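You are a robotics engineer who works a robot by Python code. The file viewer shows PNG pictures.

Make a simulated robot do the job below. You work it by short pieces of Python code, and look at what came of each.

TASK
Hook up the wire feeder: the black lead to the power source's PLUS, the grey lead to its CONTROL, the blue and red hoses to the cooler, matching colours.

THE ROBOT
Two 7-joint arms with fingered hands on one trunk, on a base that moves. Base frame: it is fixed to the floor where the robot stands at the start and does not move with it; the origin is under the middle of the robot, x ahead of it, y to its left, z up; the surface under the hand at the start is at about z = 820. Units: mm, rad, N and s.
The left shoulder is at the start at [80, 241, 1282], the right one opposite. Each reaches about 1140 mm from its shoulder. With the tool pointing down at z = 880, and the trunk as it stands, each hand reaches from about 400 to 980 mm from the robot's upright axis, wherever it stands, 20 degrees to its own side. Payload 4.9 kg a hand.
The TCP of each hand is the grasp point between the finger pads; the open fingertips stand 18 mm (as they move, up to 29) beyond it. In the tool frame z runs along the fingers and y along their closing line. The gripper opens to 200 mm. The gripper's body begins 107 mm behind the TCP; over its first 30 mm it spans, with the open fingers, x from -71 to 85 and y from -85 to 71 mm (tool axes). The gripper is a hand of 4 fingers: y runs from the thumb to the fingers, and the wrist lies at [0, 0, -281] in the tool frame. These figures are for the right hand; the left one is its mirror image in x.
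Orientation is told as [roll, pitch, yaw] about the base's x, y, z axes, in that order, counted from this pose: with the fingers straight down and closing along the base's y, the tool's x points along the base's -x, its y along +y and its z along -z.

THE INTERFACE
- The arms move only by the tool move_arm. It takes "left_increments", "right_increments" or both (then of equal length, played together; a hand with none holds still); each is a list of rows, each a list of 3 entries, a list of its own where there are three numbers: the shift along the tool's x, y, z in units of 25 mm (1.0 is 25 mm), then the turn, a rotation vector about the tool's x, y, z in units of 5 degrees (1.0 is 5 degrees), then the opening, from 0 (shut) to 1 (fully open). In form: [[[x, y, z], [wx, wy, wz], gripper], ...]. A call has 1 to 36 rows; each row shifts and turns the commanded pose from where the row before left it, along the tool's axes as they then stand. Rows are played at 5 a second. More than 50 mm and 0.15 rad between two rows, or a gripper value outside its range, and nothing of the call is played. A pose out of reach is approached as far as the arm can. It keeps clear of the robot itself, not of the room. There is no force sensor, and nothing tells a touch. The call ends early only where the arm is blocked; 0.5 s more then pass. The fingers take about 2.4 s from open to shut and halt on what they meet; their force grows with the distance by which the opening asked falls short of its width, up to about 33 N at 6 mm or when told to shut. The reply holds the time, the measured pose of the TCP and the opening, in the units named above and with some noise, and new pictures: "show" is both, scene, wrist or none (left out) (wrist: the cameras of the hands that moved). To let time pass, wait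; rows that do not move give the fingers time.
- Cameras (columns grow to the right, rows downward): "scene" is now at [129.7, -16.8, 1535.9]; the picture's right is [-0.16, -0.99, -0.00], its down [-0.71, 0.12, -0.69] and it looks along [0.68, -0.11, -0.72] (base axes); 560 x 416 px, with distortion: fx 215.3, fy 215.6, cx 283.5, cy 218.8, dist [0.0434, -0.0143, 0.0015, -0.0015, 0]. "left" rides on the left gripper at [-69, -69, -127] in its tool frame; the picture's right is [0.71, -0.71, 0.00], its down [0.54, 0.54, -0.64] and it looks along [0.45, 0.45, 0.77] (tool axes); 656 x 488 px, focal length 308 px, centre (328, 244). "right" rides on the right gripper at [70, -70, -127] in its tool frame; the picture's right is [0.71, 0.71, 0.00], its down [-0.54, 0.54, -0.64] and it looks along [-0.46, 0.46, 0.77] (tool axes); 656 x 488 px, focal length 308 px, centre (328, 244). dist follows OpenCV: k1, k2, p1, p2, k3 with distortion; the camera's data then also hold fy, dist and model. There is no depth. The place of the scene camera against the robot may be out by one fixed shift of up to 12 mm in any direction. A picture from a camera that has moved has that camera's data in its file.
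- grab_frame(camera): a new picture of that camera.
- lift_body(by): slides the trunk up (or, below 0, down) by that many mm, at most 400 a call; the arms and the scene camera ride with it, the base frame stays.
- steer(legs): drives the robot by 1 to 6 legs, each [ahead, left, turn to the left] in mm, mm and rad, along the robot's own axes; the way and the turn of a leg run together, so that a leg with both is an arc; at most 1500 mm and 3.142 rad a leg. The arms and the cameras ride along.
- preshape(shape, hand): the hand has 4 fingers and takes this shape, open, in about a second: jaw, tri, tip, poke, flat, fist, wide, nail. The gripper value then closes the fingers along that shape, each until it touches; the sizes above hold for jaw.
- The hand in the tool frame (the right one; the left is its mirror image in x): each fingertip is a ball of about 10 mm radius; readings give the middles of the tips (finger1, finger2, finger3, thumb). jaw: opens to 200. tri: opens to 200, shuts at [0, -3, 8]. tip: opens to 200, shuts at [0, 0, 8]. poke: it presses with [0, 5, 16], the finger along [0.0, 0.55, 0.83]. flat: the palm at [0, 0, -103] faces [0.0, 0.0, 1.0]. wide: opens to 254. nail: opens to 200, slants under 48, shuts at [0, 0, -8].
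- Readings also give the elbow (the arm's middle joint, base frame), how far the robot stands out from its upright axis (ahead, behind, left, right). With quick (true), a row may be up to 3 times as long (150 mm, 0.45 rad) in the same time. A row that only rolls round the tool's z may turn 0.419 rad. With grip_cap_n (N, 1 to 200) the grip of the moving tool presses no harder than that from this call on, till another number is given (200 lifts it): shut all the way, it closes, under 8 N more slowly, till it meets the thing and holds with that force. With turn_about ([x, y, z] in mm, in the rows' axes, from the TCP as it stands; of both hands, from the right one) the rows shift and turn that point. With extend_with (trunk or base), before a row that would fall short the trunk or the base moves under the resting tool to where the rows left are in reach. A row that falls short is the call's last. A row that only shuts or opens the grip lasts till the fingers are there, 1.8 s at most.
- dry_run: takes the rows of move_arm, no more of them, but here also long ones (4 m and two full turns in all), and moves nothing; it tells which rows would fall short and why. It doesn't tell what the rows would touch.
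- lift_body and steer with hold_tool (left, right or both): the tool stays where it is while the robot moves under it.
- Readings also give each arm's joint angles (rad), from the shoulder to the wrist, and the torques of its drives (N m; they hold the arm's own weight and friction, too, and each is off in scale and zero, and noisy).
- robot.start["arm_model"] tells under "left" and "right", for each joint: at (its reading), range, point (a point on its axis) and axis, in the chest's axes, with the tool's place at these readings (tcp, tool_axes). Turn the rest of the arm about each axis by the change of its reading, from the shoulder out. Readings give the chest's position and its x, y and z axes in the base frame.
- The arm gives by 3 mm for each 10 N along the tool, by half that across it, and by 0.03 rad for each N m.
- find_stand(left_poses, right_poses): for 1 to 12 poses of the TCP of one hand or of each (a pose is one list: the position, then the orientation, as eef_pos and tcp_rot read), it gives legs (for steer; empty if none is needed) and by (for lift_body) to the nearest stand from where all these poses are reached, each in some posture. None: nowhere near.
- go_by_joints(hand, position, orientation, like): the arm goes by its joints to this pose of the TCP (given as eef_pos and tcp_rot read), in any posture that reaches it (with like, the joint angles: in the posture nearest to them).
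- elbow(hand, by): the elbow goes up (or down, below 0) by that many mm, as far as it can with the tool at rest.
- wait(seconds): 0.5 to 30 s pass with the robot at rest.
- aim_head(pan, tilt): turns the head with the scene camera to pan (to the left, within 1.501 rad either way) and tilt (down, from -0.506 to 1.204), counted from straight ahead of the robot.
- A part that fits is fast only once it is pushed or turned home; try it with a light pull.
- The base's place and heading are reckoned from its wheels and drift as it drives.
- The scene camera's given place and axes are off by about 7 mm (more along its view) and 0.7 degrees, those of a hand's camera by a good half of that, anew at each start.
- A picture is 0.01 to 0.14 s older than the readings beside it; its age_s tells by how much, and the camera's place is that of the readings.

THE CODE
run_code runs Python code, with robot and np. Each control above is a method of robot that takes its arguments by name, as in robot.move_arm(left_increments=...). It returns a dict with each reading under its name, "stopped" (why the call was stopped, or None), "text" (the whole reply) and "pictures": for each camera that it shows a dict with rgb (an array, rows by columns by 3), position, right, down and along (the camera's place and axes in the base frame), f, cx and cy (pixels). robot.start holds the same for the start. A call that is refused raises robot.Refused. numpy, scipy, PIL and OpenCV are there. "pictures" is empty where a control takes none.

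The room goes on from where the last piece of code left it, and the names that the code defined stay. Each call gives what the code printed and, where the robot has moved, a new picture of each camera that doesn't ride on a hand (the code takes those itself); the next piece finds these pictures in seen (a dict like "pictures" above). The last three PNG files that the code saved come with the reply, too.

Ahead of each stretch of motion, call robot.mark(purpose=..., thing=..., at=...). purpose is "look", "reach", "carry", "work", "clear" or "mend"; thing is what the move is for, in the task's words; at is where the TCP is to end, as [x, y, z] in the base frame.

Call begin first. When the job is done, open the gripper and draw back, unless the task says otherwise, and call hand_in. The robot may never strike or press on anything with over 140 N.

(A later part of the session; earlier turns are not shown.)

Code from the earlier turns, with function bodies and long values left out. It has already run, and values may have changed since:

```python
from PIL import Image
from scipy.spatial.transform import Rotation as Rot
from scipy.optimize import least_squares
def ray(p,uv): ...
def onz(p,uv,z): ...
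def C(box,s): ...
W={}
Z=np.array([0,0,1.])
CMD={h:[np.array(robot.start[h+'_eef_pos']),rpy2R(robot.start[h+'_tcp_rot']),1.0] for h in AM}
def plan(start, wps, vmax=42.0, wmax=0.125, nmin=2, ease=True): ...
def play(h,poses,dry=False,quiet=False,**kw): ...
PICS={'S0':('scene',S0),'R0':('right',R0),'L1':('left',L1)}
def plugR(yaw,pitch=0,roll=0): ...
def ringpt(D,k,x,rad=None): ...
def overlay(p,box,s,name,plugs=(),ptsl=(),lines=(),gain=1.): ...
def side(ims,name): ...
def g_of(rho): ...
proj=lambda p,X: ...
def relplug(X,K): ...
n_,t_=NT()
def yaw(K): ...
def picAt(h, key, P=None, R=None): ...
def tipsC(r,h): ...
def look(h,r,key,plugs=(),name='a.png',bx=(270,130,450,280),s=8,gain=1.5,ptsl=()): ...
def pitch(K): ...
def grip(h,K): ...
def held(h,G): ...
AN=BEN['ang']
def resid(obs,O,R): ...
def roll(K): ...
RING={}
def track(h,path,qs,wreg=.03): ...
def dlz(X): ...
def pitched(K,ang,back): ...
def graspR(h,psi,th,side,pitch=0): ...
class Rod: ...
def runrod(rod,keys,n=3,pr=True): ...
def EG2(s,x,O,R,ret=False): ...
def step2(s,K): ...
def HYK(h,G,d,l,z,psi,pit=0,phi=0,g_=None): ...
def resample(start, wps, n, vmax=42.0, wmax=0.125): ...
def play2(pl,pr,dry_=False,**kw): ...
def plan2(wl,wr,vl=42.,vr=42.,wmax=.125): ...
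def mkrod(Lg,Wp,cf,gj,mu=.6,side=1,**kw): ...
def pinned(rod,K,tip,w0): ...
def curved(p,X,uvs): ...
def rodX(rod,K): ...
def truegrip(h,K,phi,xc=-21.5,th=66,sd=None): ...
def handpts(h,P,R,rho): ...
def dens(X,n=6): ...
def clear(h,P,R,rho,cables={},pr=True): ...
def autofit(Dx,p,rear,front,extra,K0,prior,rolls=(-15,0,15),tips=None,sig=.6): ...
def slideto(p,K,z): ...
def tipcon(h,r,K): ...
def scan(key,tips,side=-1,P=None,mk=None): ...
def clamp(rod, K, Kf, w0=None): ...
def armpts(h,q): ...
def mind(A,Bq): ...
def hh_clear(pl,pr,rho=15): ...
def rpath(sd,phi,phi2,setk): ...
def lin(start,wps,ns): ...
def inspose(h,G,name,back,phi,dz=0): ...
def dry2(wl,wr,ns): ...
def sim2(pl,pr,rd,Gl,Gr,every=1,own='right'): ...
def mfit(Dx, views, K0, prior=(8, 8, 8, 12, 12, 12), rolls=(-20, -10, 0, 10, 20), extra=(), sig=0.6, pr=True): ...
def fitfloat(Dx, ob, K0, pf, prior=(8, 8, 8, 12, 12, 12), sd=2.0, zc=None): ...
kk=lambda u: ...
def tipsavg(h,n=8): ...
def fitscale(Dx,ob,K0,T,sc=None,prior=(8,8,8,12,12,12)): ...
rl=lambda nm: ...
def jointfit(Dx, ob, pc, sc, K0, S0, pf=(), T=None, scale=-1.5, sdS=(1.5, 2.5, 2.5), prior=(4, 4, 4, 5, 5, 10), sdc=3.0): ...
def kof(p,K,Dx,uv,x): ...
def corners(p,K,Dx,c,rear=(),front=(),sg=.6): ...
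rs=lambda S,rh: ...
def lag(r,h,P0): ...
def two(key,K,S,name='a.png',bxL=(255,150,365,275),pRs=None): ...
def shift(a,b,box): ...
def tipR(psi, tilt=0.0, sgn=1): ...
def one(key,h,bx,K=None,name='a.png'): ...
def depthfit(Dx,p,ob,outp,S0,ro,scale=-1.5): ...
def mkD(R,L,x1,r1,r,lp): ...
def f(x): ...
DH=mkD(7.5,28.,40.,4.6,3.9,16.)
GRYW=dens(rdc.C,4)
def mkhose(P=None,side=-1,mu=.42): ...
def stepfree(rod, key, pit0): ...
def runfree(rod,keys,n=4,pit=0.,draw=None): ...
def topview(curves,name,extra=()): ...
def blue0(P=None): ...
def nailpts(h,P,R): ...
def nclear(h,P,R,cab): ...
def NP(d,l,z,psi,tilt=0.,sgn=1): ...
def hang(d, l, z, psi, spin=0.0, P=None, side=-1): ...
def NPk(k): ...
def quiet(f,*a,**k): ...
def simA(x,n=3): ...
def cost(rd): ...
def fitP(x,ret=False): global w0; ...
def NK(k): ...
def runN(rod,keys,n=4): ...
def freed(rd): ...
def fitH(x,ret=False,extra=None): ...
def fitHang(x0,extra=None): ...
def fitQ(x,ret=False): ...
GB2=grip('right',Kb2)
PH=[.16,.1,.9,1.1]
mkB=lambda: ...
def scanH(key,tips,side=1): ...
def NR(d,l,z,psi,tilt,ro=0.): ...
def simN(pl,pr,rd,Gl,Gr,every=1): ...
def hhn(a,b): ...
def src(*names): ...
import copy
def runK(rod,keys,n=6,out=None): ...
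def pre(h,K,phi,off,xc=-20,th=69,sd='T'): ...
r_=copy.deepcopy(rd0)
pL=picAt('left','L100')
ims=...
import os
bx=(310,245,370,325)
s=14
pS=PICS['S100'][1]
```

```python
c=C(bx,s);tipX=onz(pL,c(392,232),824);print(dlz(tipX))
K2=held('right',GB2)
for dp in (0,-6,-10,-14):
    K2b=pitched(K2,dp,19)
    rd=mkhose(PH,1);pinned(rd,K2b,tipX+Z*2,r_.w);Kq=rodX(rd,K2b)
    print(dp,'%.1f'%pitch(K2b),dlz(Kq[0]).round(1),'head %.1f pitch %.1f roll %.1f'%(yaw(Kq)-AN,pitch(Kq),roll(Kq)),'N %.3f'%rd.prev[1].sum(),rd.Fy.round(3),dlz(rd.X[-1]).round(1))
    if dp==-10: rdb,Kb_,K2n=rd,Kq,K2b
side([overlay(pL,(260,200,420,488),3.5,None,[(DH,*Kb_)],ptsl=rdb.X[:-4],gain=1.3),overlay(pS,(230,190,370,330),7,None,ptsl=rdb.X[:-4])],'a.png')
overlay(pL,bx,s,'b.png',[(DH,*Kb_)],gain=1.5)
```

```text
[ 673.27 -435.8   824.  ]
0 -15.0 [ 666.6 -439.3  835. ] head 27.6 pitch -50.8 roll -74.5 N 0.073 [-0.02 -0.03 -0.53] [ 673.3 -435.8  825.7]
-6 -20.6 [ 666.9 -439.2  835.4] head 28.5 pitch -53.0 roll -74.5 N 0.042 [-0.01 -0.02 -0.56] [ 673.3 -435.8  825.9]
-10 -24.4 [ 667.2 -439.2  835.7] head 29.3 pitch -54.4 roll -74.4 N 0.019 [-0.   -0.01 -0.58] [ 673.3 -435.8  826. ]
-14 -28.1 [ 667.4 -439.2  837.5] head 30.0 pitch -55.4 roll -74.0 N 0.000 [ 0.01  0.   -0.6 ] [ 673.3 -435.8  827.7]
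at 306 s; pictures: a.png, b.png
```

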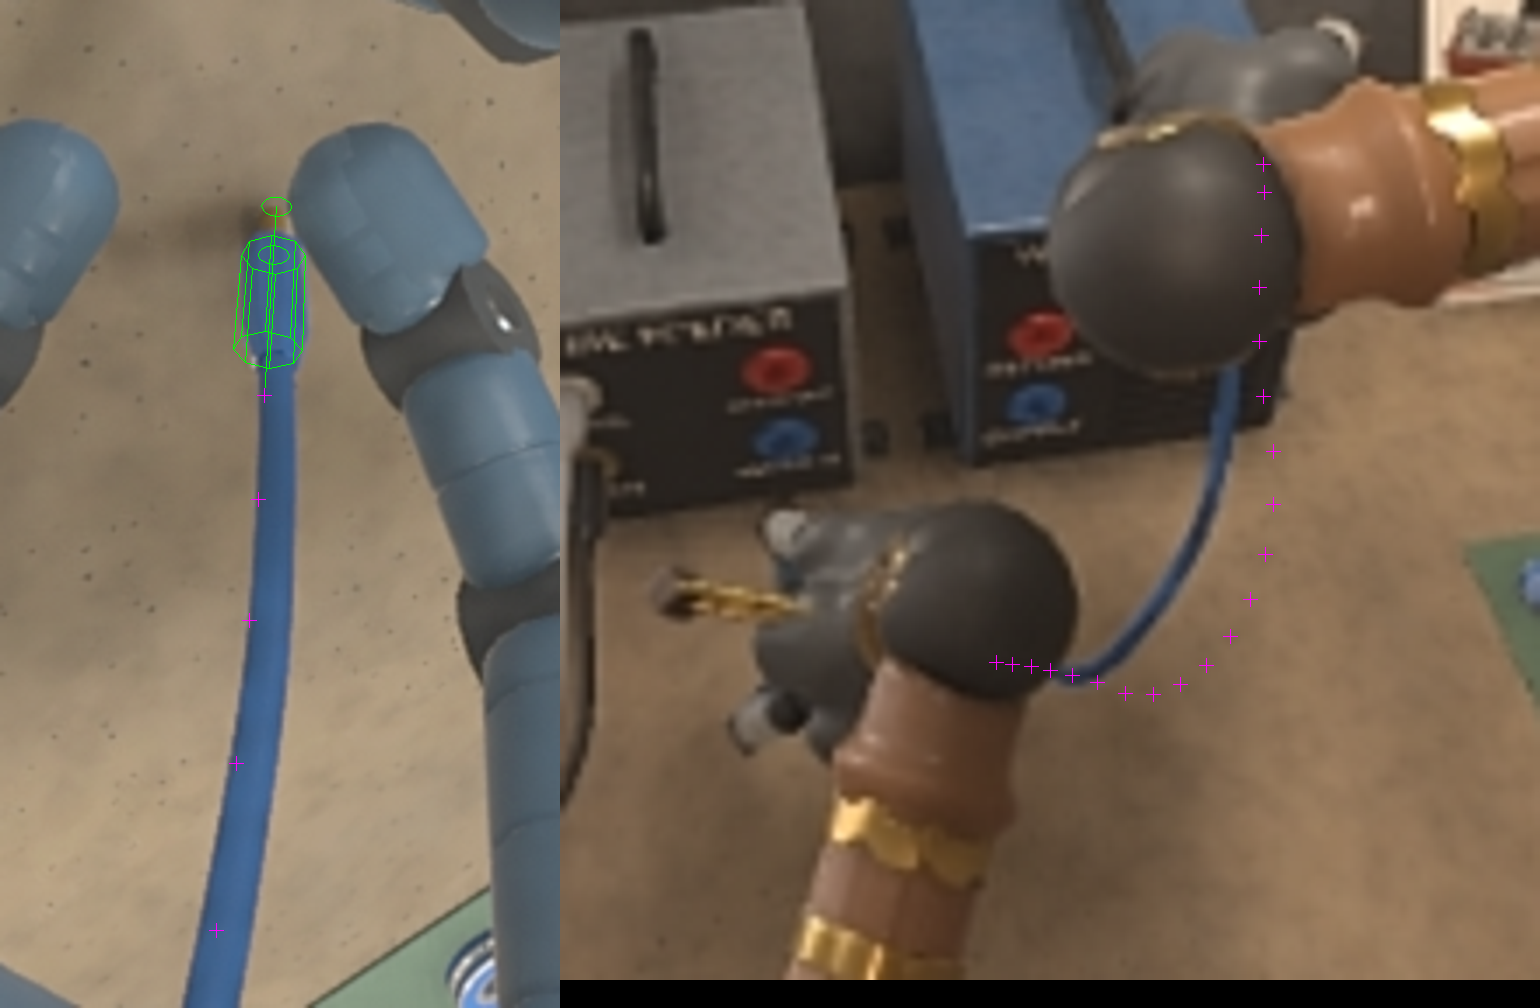

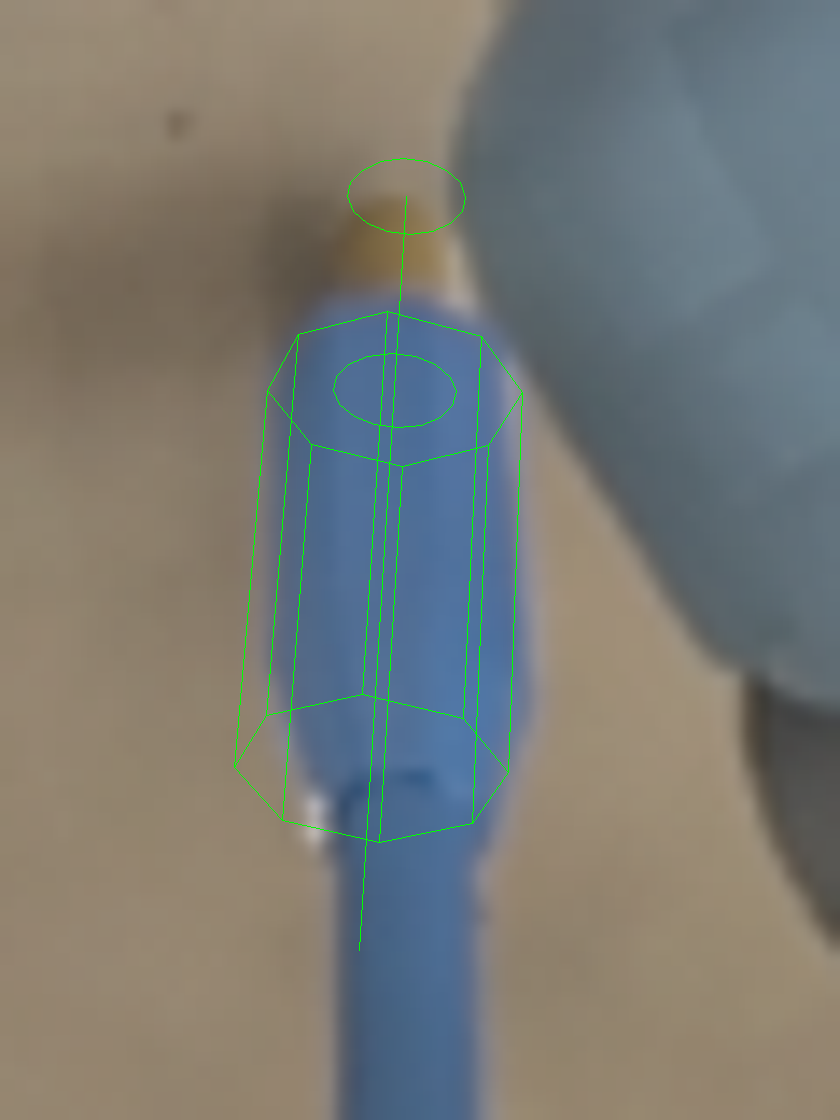

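```python
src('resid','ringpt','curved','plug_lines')
print(DH)
# hose centre line in the left picture and in the scene picture
def bluecl(p,rows,x0,x1):
    im=p['rgb'].astype(float);out=[]
    for y in rows:
        v=im[y,x0:x1,2]-im[y,x0:x1,0];m=np.clip((v+25)/(v.max()+25),0,1);m[m<.15]=0
        out.append((x0+(m*np.arange(len(m))).sum()/m.sum(),y,m.sum()))
    return np.array(out)
cl_=bluecl(pL,range(310,487,16),300,360);print(cl_.round(1))
cS=C((230,190),8);uS=[cS(*u) for u in [(763,430),(758,490),(745,560),(715,640),(675,710),(630,757),(590,774)]]
for u in uS:
    o,d=ray(pS,u);best=None
    for t in np.arange(400,1000,1.):
        X=o+d*t;uv=proj(pL,X);e=np.abs(np.polyval(np.polyfit(cl_[:,1],cl_[:,0],2),uv[1])-uv[0])
        if uv[1]<700 and (X-pL['position'])@pL['along']>30 and (best is None or e<best[0]): best=(e,X,uv)
    if best: print(round(best[0],1),dlz(best[1]).round(),best[2].round())
```

```text
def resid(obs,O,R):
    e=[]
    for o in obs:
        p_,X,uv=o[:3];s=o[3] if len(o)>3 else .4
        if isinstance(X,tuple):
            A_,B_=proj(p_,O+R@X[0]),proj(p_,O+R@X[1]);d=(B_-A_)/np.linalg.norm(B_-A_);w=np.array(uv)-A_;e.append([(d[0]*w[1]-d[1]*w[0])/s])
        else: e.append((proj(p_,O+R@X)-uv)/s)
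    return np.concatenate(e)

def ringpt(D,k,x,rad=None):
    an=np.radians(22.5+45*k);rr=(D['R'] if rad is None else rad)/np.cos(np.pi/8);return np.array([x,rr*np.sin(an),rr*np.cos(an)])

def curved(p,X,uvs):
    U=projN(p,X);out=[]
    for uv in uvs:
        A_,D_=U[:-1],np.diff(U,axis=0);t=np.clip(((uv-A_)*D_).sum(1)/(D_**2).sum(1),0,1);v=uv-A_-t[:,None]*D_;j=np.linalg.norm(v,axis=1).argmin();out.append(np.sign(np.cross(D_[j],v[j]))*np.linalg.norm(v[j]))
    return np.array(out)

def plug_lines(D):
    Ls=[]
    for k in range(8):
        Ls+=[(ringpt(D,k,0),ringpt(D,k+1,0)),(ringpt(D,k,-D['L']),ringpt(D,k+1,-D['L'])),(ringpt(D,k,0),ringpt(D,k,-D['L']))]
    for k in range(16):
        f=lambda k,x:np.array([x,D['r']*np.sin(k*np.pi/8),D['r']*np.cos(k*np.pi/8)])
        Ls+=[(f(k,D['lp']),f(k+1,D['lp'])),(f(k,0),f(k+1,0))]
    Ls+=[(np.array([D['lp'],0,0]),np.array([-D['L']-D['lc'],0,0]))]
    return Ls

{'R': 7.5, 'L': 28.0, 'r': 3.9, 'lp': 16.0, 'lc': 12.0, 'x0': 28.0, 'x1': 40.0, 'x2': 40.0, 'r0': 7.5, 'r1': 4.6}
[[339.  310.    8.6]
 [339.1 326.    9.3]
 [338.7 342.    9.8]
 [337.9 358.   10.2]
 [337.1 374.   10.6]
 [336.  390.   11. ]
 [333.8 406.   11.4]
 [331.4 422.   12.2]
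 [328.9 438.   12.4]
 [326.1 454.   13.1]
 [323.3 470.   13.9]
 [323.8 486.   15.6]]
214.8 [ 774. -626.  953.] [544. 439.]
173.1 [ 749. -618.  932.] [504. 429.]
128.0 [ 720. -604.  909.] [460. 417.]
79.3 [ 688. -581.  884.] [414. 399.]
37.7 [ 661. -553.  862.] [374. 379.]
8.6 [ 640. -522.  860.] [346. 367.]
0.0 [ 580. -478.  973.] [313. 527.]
at 306 s; pictures: none, as the robot has not moved
```

```python
K0=(Kb_[0],plugR(yaw(Kb_)+8,-65,roll(Kb_)))
best=None
for ro in range(-110,-50,9):
    K1=(Kb_[0]+Z*1,plugR(yaw(Kb_)+8,-65,ro))
    ob=corners(pL,K1,DH,c,rear=[(265,665),(533,690)],front=[(332,298),(428,296),(500,335),(275,365)],sg=.7)
    for u in [(360,780),(430,776)]:
        U=np.array([proj(pL,K1[0]+K1[1]@ringpt(DH,k,-40,4.6)) for k in range(8)]);top=np.argsort(U[:,1])[:2];k=top[np.argmin(np.abs(U[top,0]-c(*u)[0]))]
        ob.append((pL,ringpt(DH,k,-40,4.6),c(*u),.7))
    ob+=[(pL,(np.array([16.,0,0]),np.array([-80.,0,0])),u,.5) for u in (c(392,250),(339.,310.),(339.1,326.))]
    def f(x):
        R=K1[1]@Rot.from_rotvec(np.radians(x[3:])).as_matrix();O=K1[0]+x[:3];tip=O+R[:,0]*16
        return np.r_[resid(ob,O,R*.985),(tip[2]-822)/1.,x[3:]/20]
    s_=least_squares(f,np.zeros(6));x=s_.x;Kx=(K1[0]+x[:3],K1[1]@Rot.from_rotvec(np.radians(x[3:])).as_matrix())
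    print(ro,round(s_.cost,1),dlz(Kx[0]).round(1),'head %.1f pitch %.1f roll %.1f'%(yaw(Kx)-AN,pitch(Kx),roll(Kx)))
    if best is None or s_.cost<best[0]: best=(s_.cost,Kx)
Kb1=best[1];overlay(pL,bx,s,'b.png',[(DH,*Kb1)],gain=1.5)
```

```text
-110 74.1 [ 666.8 -439.6  836.8] head 11.9 pitch -64.5 roll -128.9
-101 36.0 [ 667.  -438.6  836.4] head 12.8 pitch -64.3 roll -115.4
-92 80.6 [ 666.5 -438.3  836.4] head 18.0 pitch -64.8 roll -95.4
-83 80.4 [ 666.5 -438.3  836.4] head 18.0 pitch -64.8 roll -95.3
-74 82.3 [ 666.2 -439.3  836.9] head 12.7 pitch -65.6 roll -94.7
-65 74.1 [ 666.8 -439.6  836.8] head 11.9 pitch -64.5 roll -83.9
-56 36.0 [ 667.  -438.6  836.4] head 12.8 pitch -64.3 roll -70.4
at 306 s; pictures: b.png
```

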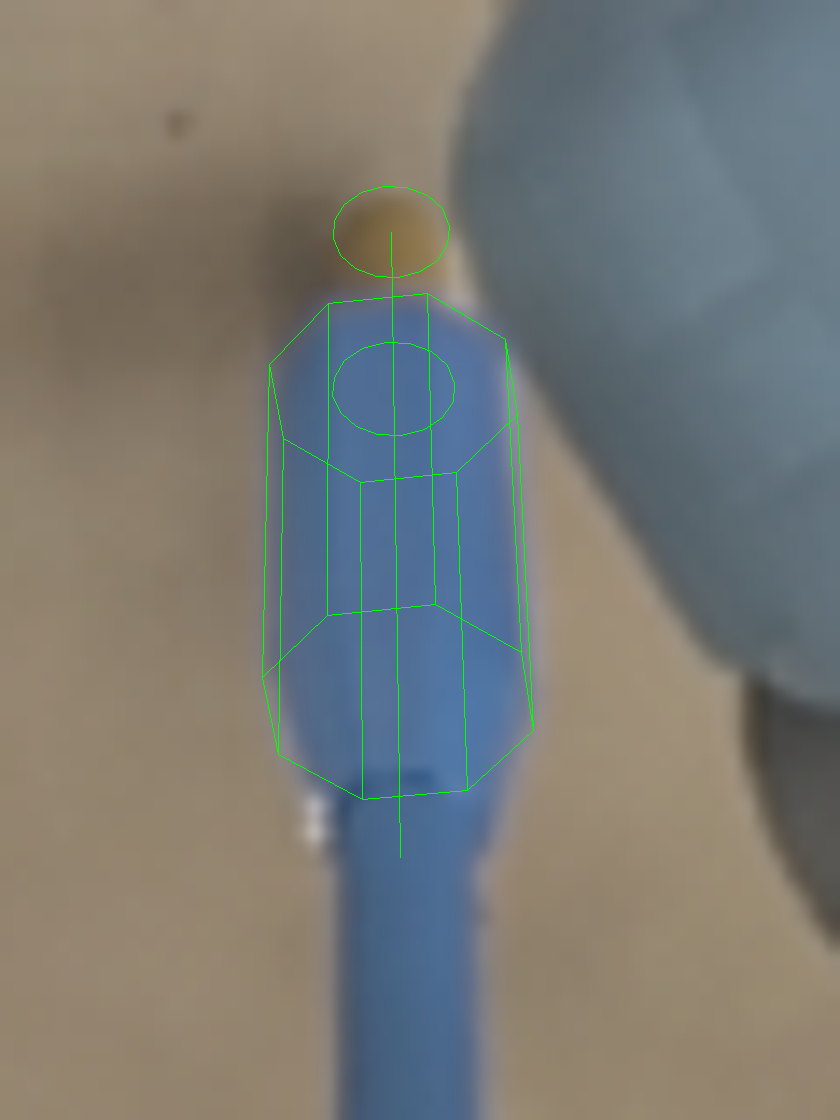

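```python
Kb1=(Kb1[0],plugR(yaw(Kb1),pitch(Kb1),-70.4))
rdc=mkhose(PH,1);clamp(rdc,K2n,Kb1,rdb.w);hose=dens(rdc.C,4);print(rdc.M.round(3),rdc.M2.round(3),rdc.F.round(2))
overlay(pS,(230,190,370,330),6,'a.png',ptsl=rdc.C)
phi=-25
g24=g_of(24)
wps=[(*pre('left',Kb1,phi,[-30,0,52]),g24),(*pre('left',Kb1,phi,[-26,0,22]),g24)]
ps=plan(CMD['left'],wps,25,.1)
allp=ps+lin(ps[-1],[(*pre('left',Kb1,phi,[-22,0,2]),g24),(*pre('left',Kb1,phi,[0,0,0]),g24)],[2,2])
for a in allp:
    c_=clear('left',a[0],a[1],24,{'grey':GRYW,'hose':hose},False);print(dlz(a[0]).round(),{k:round(v) for k,v in c_.items()},'hh %.0f'%hh_clear(a,CMD['right'],20))
x=play('left',allp,True)
```

```text
[-0.02 -0.08  0.01] [-0.   -0.01 -0.  ] [-0.    0.02 -0.58]
[ 647. -348.  928.] {'bench': 74, 'box': 124, 'grey': 104, 'hose': 53, 'black': 108} hh 91
[ 655. -350.  927.] {'bench': 75, 'box': 112, 'grey': 100, 'hose': 55, 'black': 107} hh 89
[ 664. -354.  927.] {'bench': 76, 'box': 99, 'grey': 95, 'hose': 56, 'black': 105} hh 88
[ 671. -358.  927.] {'bench': 77, 'box': 88, 'grey': 92, 'hose': 56, 'black': 105} hh 88
[ 677. -363.  926.] {'bench': 77, 'box': 78, 'grey': 91, 'hose': 55, 'black': 106} hh 89
[ 682. -370.  924.] {'bench': 77, 'box': 70, 'grey': 93, 'hose': 52, 'black': 108} hh 91
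[ 685. -378.  922.] {'bench': 76, 'box': 64, 'grey': 98, 'hose': 46, 'black': 111} hh 91
[ 685. -392.  917.] {'bench': 73, 'box': 52, 'grey': 109, 'hose': 36, 'black': 119} hh 88
[ 680. -414.  908.] {'bench': 64, 'box': 50, 'grey': 131, 'hose': 22, 'black': 135} hh 74
[ 668. -424.  899.] {'bench': 54, 'box': 60, 'grey': 138, 'hose': 11, 'black': 143} hh 68
[ 662. -429.  894.] {'bench': 50, 'box': 66, 'grey': 141, 'hose': 9, 'black': 147} hh 67
[ 656. -435.  889.] {'bench': 44, 'box': 72, 'grey': 145, 'hose': 11, 'black': 151} hh 65
[ 650. -441.  883.] {'bench': 39, 'box': 79, 'grey': 150, 'hose': 16, 'black': 156} hh 65
[ 653. -440.  873.] {'bench': 28, 'box': 75, 'grey': 146, 'hose': 17, 'black': 154} hh 71
[ 657. -440.  862.] {'bench': 18, 'box': 71, 'grey': 142, 'hose': 16, 'black': 153} hh 79
15 ['every row is in reach']
at 306 s; pictures: scene, a.png
```

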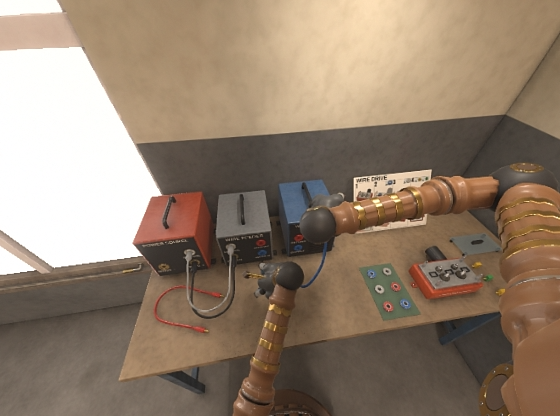

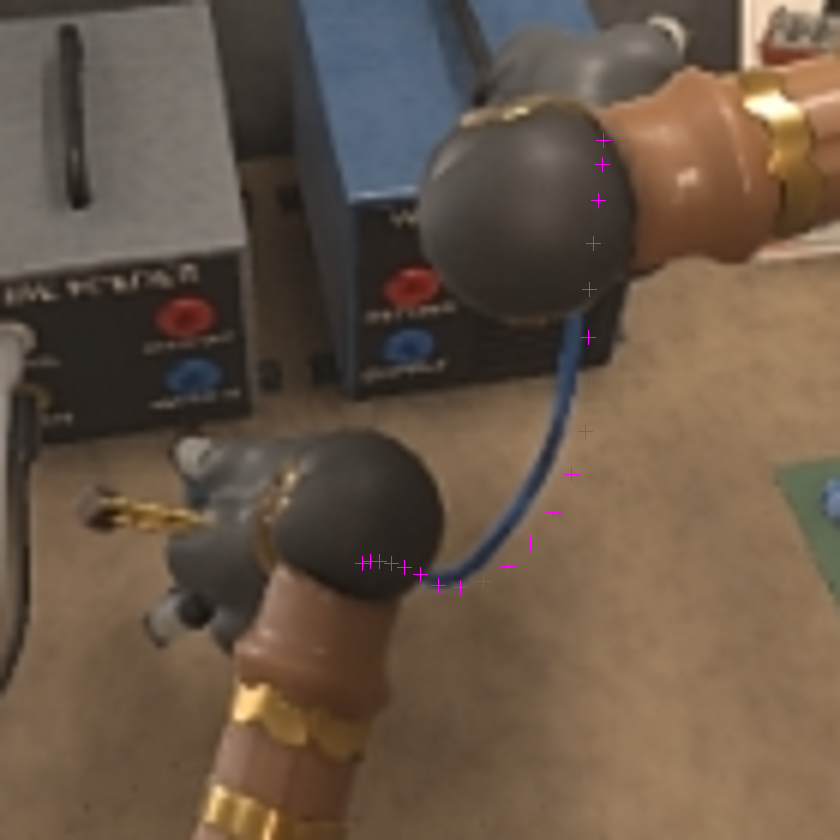

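```python
wps=[(*pre('left',Kb1,phi,[-30,4,66]),g24),(*pre('left',Kb1,phi,[-28,0,42]),g24)]
ps=plan(CMD['left'],wps,25,.11);print(len(ps),min(clear('left',a[0],a[1],24,{'hose':hose},False)['hose'] for a in ps))
robot.mark(purpose='reach',thing='blue hose, feeder end',at=[float(v) for v in pre('left',Kb1,phi,[0,0,0])[0]])
r=play('left',ps)
```

```text
10 16.99356888472308
left t 308.5 stopped None pos [ 747.8 -251.1  901.8] err [-0.96  1.37 -2.17] rot err deg [-0.07  0.14  0.01] w 47.5
  q [-1.241, 0.351, 0.852, 1.717, -0.206, -1.763, -2.962] elbow [300.6, -179.3, 1069.7] chest z 1479.8
  tips [[-32.4, -0.1, 8.2], [-0.3, 33.4, 7.8], [34.1, -0.2, 8.0], [0.4, -33.6, 7.4]]
at 309 s; pictures: scene
```

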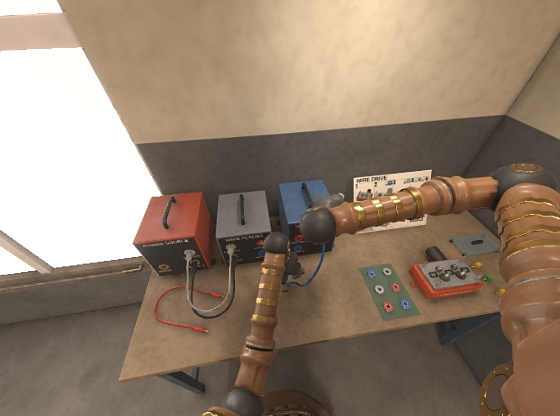

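```python
pL0=pL
pL=look('left',r,'L101',[(DH,*Kb1)],'a.png',bx=(270,170,400,330),s=7)
```

```text
cam-derived err [ 0.15  1.36 -1.55]
at 309 s; pictures: a.png
```

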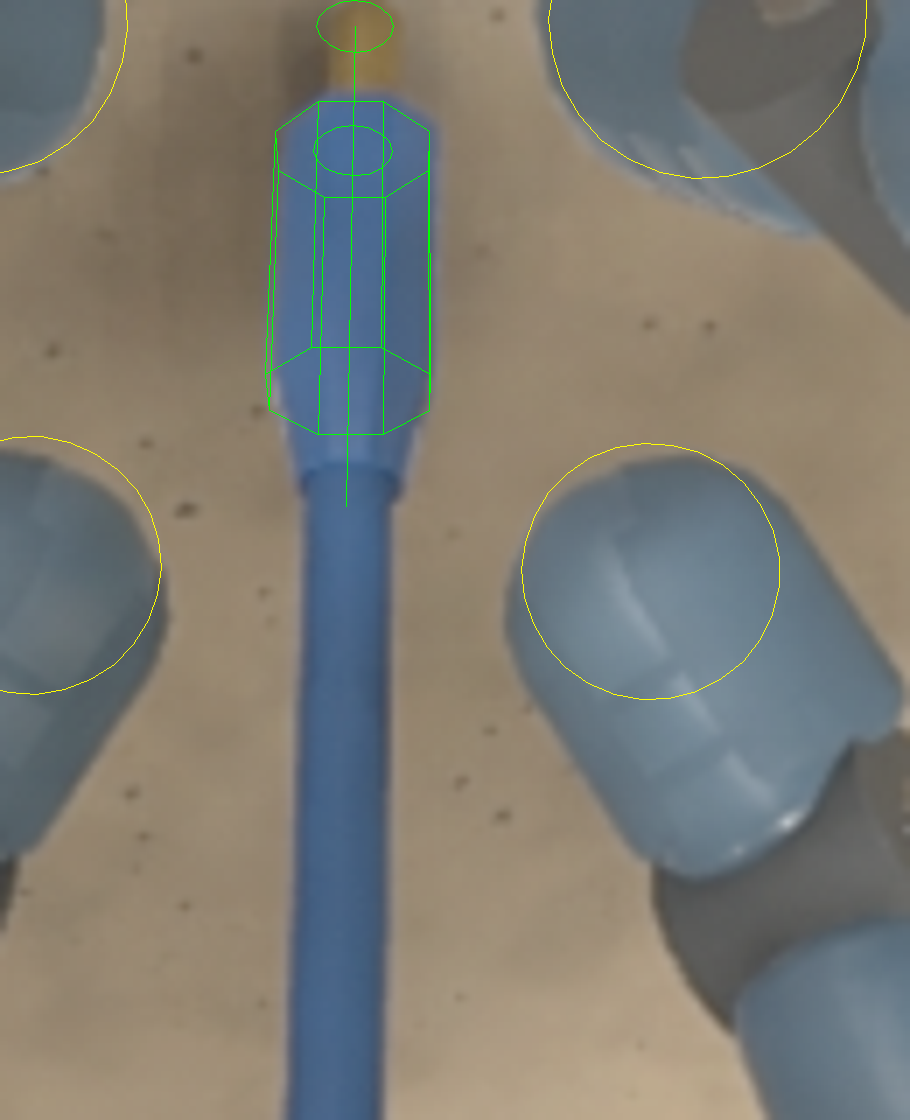

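```python
c=C((270,170),7);K1=Kb1
ob=corners(pL,K1,DH,c,rear=[(272,365),(436,372)],front=[(322,93),(392,92),(438,128),(280,130)],sg=.6)
def coneobs(p,K,c,us,sg=.7):
    out=[]
    for u in us:
        U=np.array([proj(p,K[0]+K[1]@ringpt(DH,k,-40,4.6)) for k in range(8)]);top=np.argsort(U[:,1])[:2];k=top[np.argmin(np.abs(U[top,0]-c(*u)[0]))];out.append((p,ringpt(DH,k,-40,4.6),c(*u),sg))
    return out
ob+=coneobs(pL,K1,c,[(326,468),(374,467)])
ob+=[(pL,(np.array([16.,0,0]),np.array([-80.,0,0])),c(*u),.4) for u in ((366,50),(348,520),(347,620))]
def f(x):
    R=K1[1]@Rot.from_rotvec(np.radians(x[3:])).as_matrix();O=K1[0]+x[:3];tip=O+R[:,0]*16
    return np.r_[resid(ob,O,R*.985),(tip[2]-823)/1.5,x[3:]/3,x[:3]/3]
s_=least_squares(f,np.zeros(6));x=s_.x;Kb1=(K1[0]+x[:3],K1[1]@Rot.from_rotvec(np.radians(x[3:])).as_matrix())
print(round(s_.cost,1),x.round(1),dlz(Kb1[0]).round(1),'head %.1f pitch %.1f roll %.1f'%(yaw(Kb1)-AN,pitch(Kb1),roll(Kb1)))
phi=-27
wps=[(*pre('left',Kb1,phi,[-24,0,3]),g24),(*pre('left',Kb1,phi,[0,0,0]),g24)]
ps=plan(CMD['left'],wps,16,.1);print(len(ps))
for a in ps: print(relplug(a[0]+a[1][:,2]*8,(Kb1[0],plugR(yaw(Kb1),pitch(Kb1),phi))).round(1),{k:round(v) for k,v in clear('left',a[0],a[1],24,{'hose':hose,'plug':np.array([Kb1[0]+Kb1[1][:,0]*x for x in range(-34,1,4)])},False).items()})
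Pi,Ri=truegrip('left',(W['f_in']-n_*1.4,plugR(AN,0)),-8,-20,69,'T')
x=play('left',ps+lin(ps[-1],[(Pi-n_*60,Ri,0),(Pi,Ri,0)],[12,2]),True)
```

```text
4.9 [ 1.2  0.5  1.4 -0.5  1.   0. ] [ 668.3 -438.4  837.8] head 10.6 pitch -64.7 roll -72.9
6
[-49.3   0.1  33.4] {'bench': 59, 'box': 58, 'hose': 13, 'plug': 21, 'black': 141}
[-50.8  -0.3  21.2] {'bench': 55, 'box': 67, 'hose': 9, 'plug': 20, 'black': 148}
[-48.2  -0.6   7.1] {'bench': 48, 'box': 75, 'hose': 12, 'plug': 22, 'black': 154}
[-35.9   0.7   0.7] {'bench': 34, 'box': 75, 'hose': 16, 'plug': 18, 'black': 153}
[-25.1   0.3  -0.2] {'bench': 24, 'box': 71, 'hose': 17, 'plug': 18, 'black': 152}
[-20.   0.   0.] {'bench': 19, 'box': 68, 'hose': 18, 'plug': 18, 'black': 151}
20 ['every row is in reach']
at 309 s; pictures: scene
```

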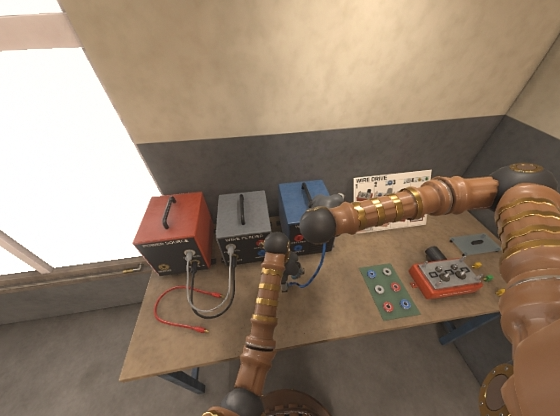

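```python
print(RING)
r=play('left',ps)
```

```text
{'hole': array([ 6.67, -0.25]), 'rim': array([14.83, -2.7 ]), 'out': array([21.42, -0.1 ])}
left t 311.6 stopped None pos [ 737.8 -277.5  862.3] err [ 0.04 -0.36 -1.42] rot err deg [ 0.27  0.23 -0.09] w 47.5
  q [-1.272, 0.311, 0.829, 1.651, -0.166, -1.674, -2.892] elbow [289.9, -170.2, 1062.6] chest z 1479.9
  tips [[-32.4, -0.1, 8.2], [-0.3, 33.4, 7.8], [34.1, -0.2, 8.0], [0.4, -33.6, 7.4]]
at 312 s; pictures: scene
```

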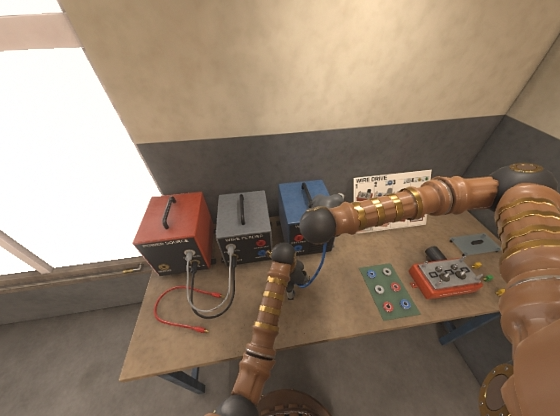

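```python
pL=look('left',r,'L102',[(DH,*Kb1)],'a.png',bx=(260,130,400,300),s=6)
```

```text
cam-derived err [ 1.13  0.25 -1.27]
at 312 s; pictures: a.png
```

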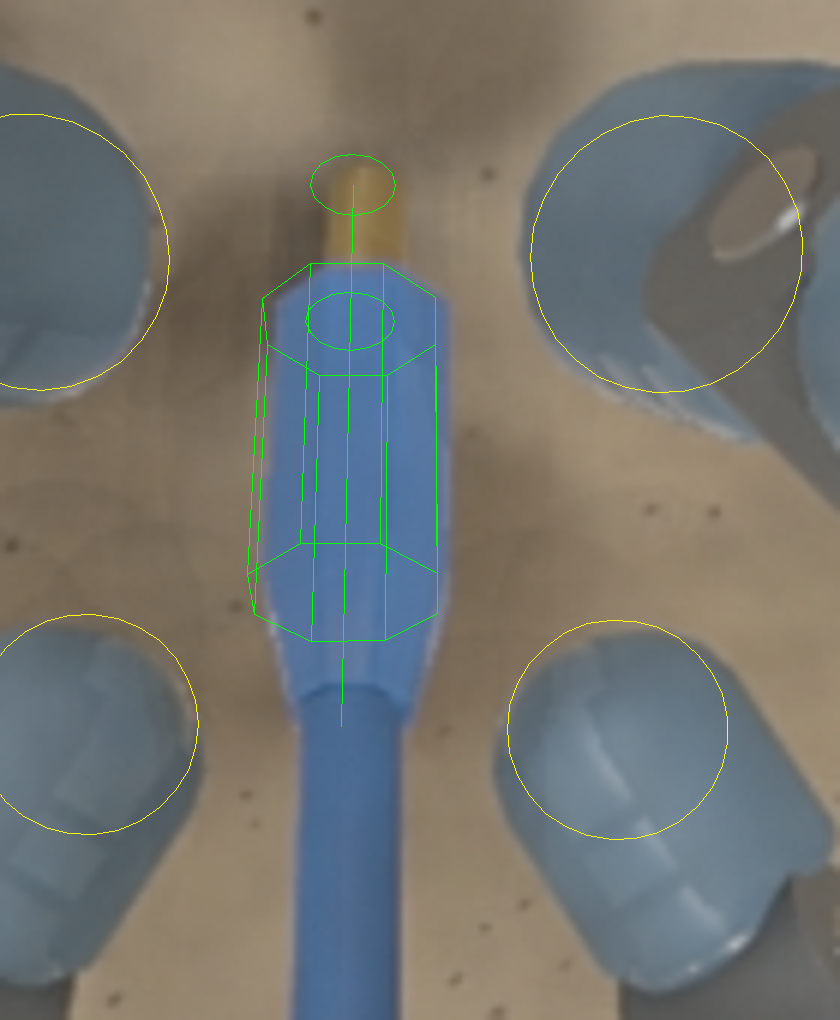

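```python
r=play('left',[(CMD['left'][0],CMD['left'][1],0.)],grip_cap_n=16)
tipcon('left',r,Kb1)
```

```text
left t 313.6 stopped None pos [ 737.5 -277.1  862.5] err [-0.26  0.04 -1.22] rot err deg [0.27 0.29 0.02] w 11.1
  q [-1.272, 0.311, 0.829, 1.653, -0.166, -1.674, -2.892] elbow [288.2, -169.5, 1061.1] chest z 1479.8
  tips [[-14.2, 0.0, 8.0], [0.0, 13.6, 8.2], [14.5, 0.3, 8.7], [1.0, -15.5, 7.8]]
  tips x [-16.4 -23.3 -23.1 -16.5] radial [13.7 13.2 14.2 15.1]
at 314 s; pictures: scene
```

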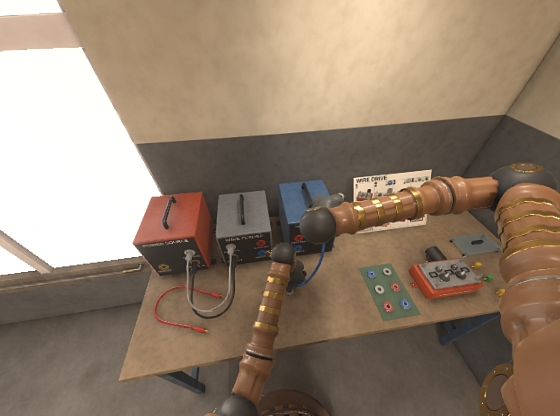

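```python
pL=look('left',r,'L103',[(DH,*Kb1)],'b.png',bx=(270,130,390,290),s=7)
overlay(pL,(270,130,390,290),7,'a.png',gain=1.6)
```

```text
cam-derived err [ 1.26  0.3  -1.31]
at 314 s; pictures: b.png, a.png
```

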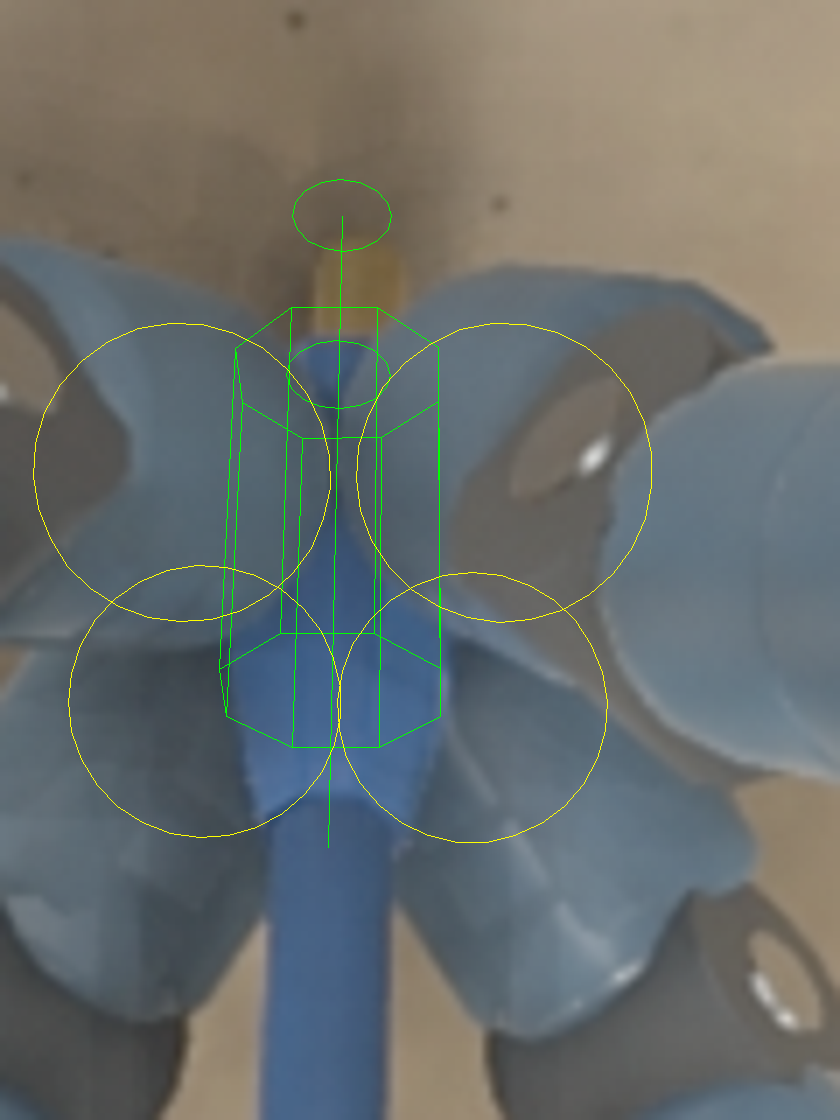

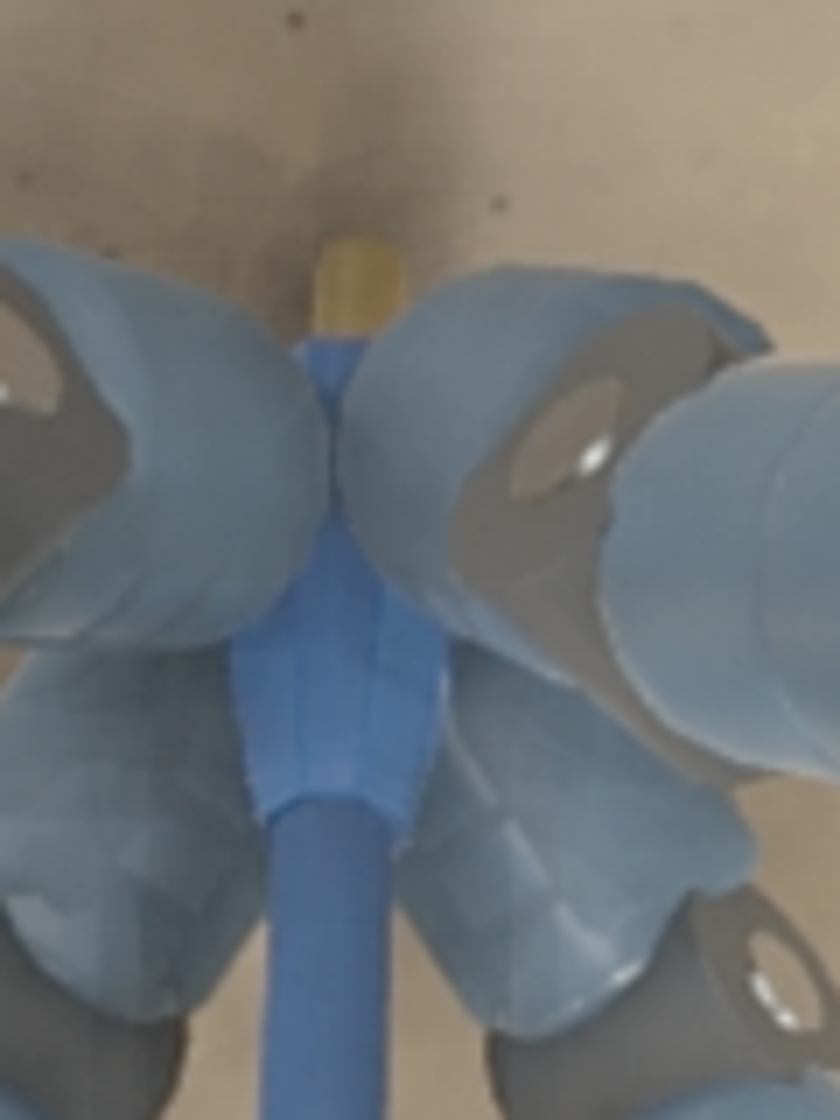

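```python
c=C((270,130),7);K1=Kb1;T=tipsC(r,'left')
ob=corners(pL,K1,DH,c,rear=[(231,660),(448,668),(299,645),(372,645)],front=[(310,339)],sg=.8)+coneobs(pL,K1,c,[(308,796),(358,796)],.5)
ob+=[(pL,(np.array([16.,0,0]),np.array([-80.,0,0])),c(*u),.4) for u in ((360,290),(332,850),(329,950))]
ob+=[(pL,(ringpt(DH,k,0),ringpt(DH,k+1,0)),c(350,339),.4) for k in [int(np.argmin([proj(pL,K1[0]+K1[1]@(ringpt(DH,k,0)+ringpt(DH,k+1,0))/2)[1] for k in range(8)]))]]
def f(x):
    R=K1[1]@Rot.from_rotvec(np.radians(x[3:])).as_matrix();O=K1[0]+K1[1]@x[:3];t=relplug(T,(O,R));rr=np.hypot(t[:,1],t[:,2])
    return np.r_[resid(ob,O,R*.985),(rr-rr.mean())/1.,x[3:]/8,x[:3]/np.array([1.5,3,3])]
s_=least_squares(f,np.zeros(6));x=s_.x;Kb1=(K1[0]+K1[1]@x[:3],K1[1]@Rot.from_rotvec(np.radians(x[3:])).as_matrix())
print(round(s_.cost,1),x.round(1),s_.fun.round(1),dlz(Kb1[0]).round(1),'head %.1f pitch %.1f roll %.1f'%(yaw(Kb1)-AN,pitch(Kb1),roll(Kb1)));tipcon('left',r,Kb1)
GB1=grip('left',Kb1);GB2=grip('right',K2n);print('angle hand-plug',np.degrees(np.arccos(GB1[1][2,0])),np.degrees(np.arccos(GB2[1][2,0])))
overlay(pL,(270,130,390,290),7,'a.png',[(DH,*Kb1)],gain=1.6)
```

```text
18.9 [-1.3  1.2 -2.7  0.7  5.5  4.1] [-0.2  1.4  0.2  0.6 -1.4 -3.1  2.2 -2.9  0.1 -0.1 -1.6  0.9  1.   1.2 -0.1  0.4 -0.2 -0.1  0.6 -0.6 -0.7  0.8  0.1  0.7  0.5 -0.9  0.4 -0.9] [ 666.5 -441.   838.2] head -1.1 pitch -69.9 roll -83.1
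  tips x [-16.6 -21.2 -20.6 -16.3] radial [14.9 13.7 13.6 15.1]
angle hand-plug 14.227013158156673 16.017013474837757
at 314 s; pictures: a.png
```

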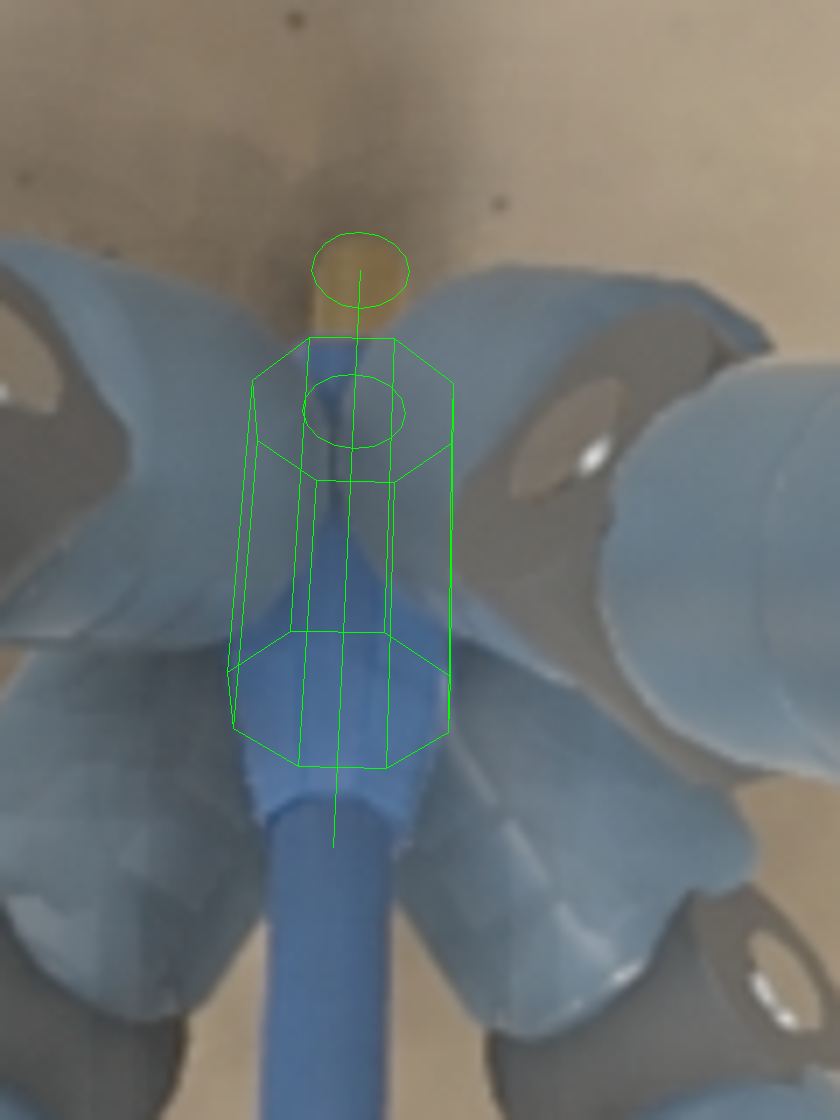

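```python
def stdroll(h,G,sd):
    R_=graspR(h,AN,75,sd);K=(np.zeros(3),R_@G[1]);return roll(K),yaw(K)-AN,pitch(K)
print(stdroll('left',GB1,'T'),stdroll('right',GB2,'R'))
qL=np.array(r['left_joint angles']);qR=np.array(r['right_joint angles'])
for roL,roR in ((-52,44),(-58,35),(-58,52)):
    wl=[HYK('left',GB1,680,-420,880,0,-55,-72),HYK('left',GB1,735,-345,900,0,-15,roL-4),inspose('left',GB1,'f_in',30,roL)]
    wr=[HYK('right',GB2,738,-585,1120,-16,-20,26),HYK('right',GB2,745,-535,950,-5,-6,roR-5),inspose('right',GB2,'c_sup',34,roR)]
    pl,pr=plan2(wl,wr,30,30,.1)
    tl=track('left',[p[:2] for p in pl],qL);tr=track('right',[p[:2] for p in pr],qR)
    print(len(pl),tl[-1][0].round(2),'mg %.2f e %.1f'%(min(t[1] for t in tl),max(t[2] for t in tl)),tr[-1][0].round(2),'mg %.2f e %.1f'%(min(t[1] for t in tr),max(t[2] for t in tr)))
    x=play2(pl,pr,True)
    if roL==-52:
        rd=copy.deepcopy(rdc);sim2(pl,pr,rd,GB1,GB2,2);sim2(pl[-1:],pr[-1:],rd,GB1,GB2);print(dlz(rd.C).round()[::2])
        b=picAt('right','R100',*pr[-1][:2]);a=picAt('left','L103',*pl[-1][:2])
        side([overlay(a,(0,0,656,488),1.2,None,[(DH,pr[-1][0]+pr[-1][1]@GB2[0],pr[-1][1]@GB2[1])],lines=rl('f_in')+rl('c_sup')),overlay(b,(0,0,656,488),1.2,None,[(DH,pl[-1][0]+pl[-1][1]@GB1[0],pl[-1][1]@GB1[1])],lines=rl('f_in')+rl('c_sup'))],'a.png')
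```

```text
(np.float64(-45.156323178061186), np.float64(-1.0486167500824575), np.float64(-0.81074535903186)) (np.float64(43.96703387491969), np.float64(6.724784204617816), np.float64(-0.4263754955128021))
15 [-1.05 -0.13  0.35  1.64 -1.21 -0.71 -2.44] mg 0.07 e 0.2 [ 1.22  0.68 -2.32  1.77 -0.91 -1.15 -0.6 ] mg 0.17 e 0.1
15 ['every row is in reach']
[ 668. -438.  846.] [ 743. -597. 1186.] M [-0.02 -0.07  0.01] [ 0.   -0.01 -0.01] F 0.50 cable-black 233 L {'bench': 28, 'box': 71, 'g': 9, 'black': 155} R {'bench': 341, 'box': 125, 'g': 21, 'black': 417} hh 69
[ 676. -427.  873.] [ 739. -589. 1141.] M [-0.02 -0.05  0.02] [ 0.01 -0.01 -0.02] F 0.36 cable-black 224 L {'bench': 52, 'box': 84, 'g': 9, 'black': 151} R {'bench': 294, 'box': 99, 'g': 20, 'black': 383} hh 44
[ 686. -410.  883.] [ 738. -579. 1093.] M [-0.02 -0.04  0.02] [ 0.01 -0.01 -0.02] F 0.31 cable-black 208 L {'bench': 58, 'box': 103, 'g': 13, 'black': 142} R {'bench': 243, 'box': 75, 'g': 16, 'black': 348} hh 36
[ 699. -389.  889.] [ 739. -568. 1045.] M [-0.02 -0.03  0.03] [ 0.01 -0.02 -0.02] F 0.29 cable-black 188 L {'bench': 58, 'box': 111, 'g': 18, 'black': 128} R {'bench': 192, 'box': 71, 'g': 13, 'black': 316} hh 21
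[ 714. -368.  894.] [ 741. -554.  998.] M [-0.01 -0.03  0.02] [ 0.01 -0.02 -0.02] F 0.28 cable-black 167 L {'bench': 59, 'box': 97, 'g': 19, 'black': 113} R {'bench': 142, 'box': 71, 'g': 12, 'black': 287} hh 27
[ 731. -348.  899.] [ 745. -536.  952.] M [-0.01 -0.03  0.02] [ 0.01 -0.03 -0.02] F 0.26 cable-black 145 L {'bench': 55, 'box': 84, 'g': 18, 'black': 98} R {'bench': 94, 'box': 70, 'g': 11, 'black': 261} hh 42
[ 762. -334.  899.] [ 765. -513.  914.] M [-0.01 -0.03  0.02] [ 0.01 -0.03 -0.02] F 0.25 cable-black 128 L {'bench': 41, 'box': 58, 'g': 18, 'black': 80} R {'bench': 52, 'box': 52, 'g': 12, 'black': 235} hh 40
[ 785. -329.  896.] [ 781. -499.  896.] M [-0.01 -0.03  0.02] [ 0.01 -0.02 -0.02] F 0.24 cable-black 123 L {'bench': 30, 'box': 36, 'g': 18, 'black': 74} R {'bench': 33, 'box': 37, 'g': 10, 'black': 223} hh 35
[ 785. -329.  896.] [ 781. -499.  896.] M [-0.01 -0.03  0.02] [ 0.01 -0.02 -0.02] F 0.24 cable-black 123 L {'bench': 30, 'box': 36, 'g': 18, 'black': 74} R {'bench': 33, 'box': 37, 'g': 10, 'black': 223} hh 35
[[ 741. -499.  896.]
 [ 692. -498.  889.]
 [ 645. -494.  872.]
 [ 600. -488.  850.]
 [ 563. -461.  832.]
 [ 549. -414.  825.]
 [ 566. -367.  829.]
 [ 605. -341.  844.]
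 [ 649. -336.  867.]
 [ 696. -332.  886.]
 [ 745. -330.  895.]]
15 [-0.85 -0.13  0.19  1.64 -1.21 -0.64 -2.36] mg 0.10 e 0.2 [ 1.18  0.66 -2.31  1.74 -0.93 -1.21 -0.73] mg 0.17 e 0.1
15 ['every row is in reach']
15 [-0.85 -0.13  0.19  1.64 -1.21 -0.64 -2.36] mg 0.10 e 0.2 [ 1.25  0.68 -2.33  1.78 -0.91 -1.09 -0.47] mg 0.17 e 0.1
15 ['every row is in reach']
at 314 s; pictures: scene, a.png
```

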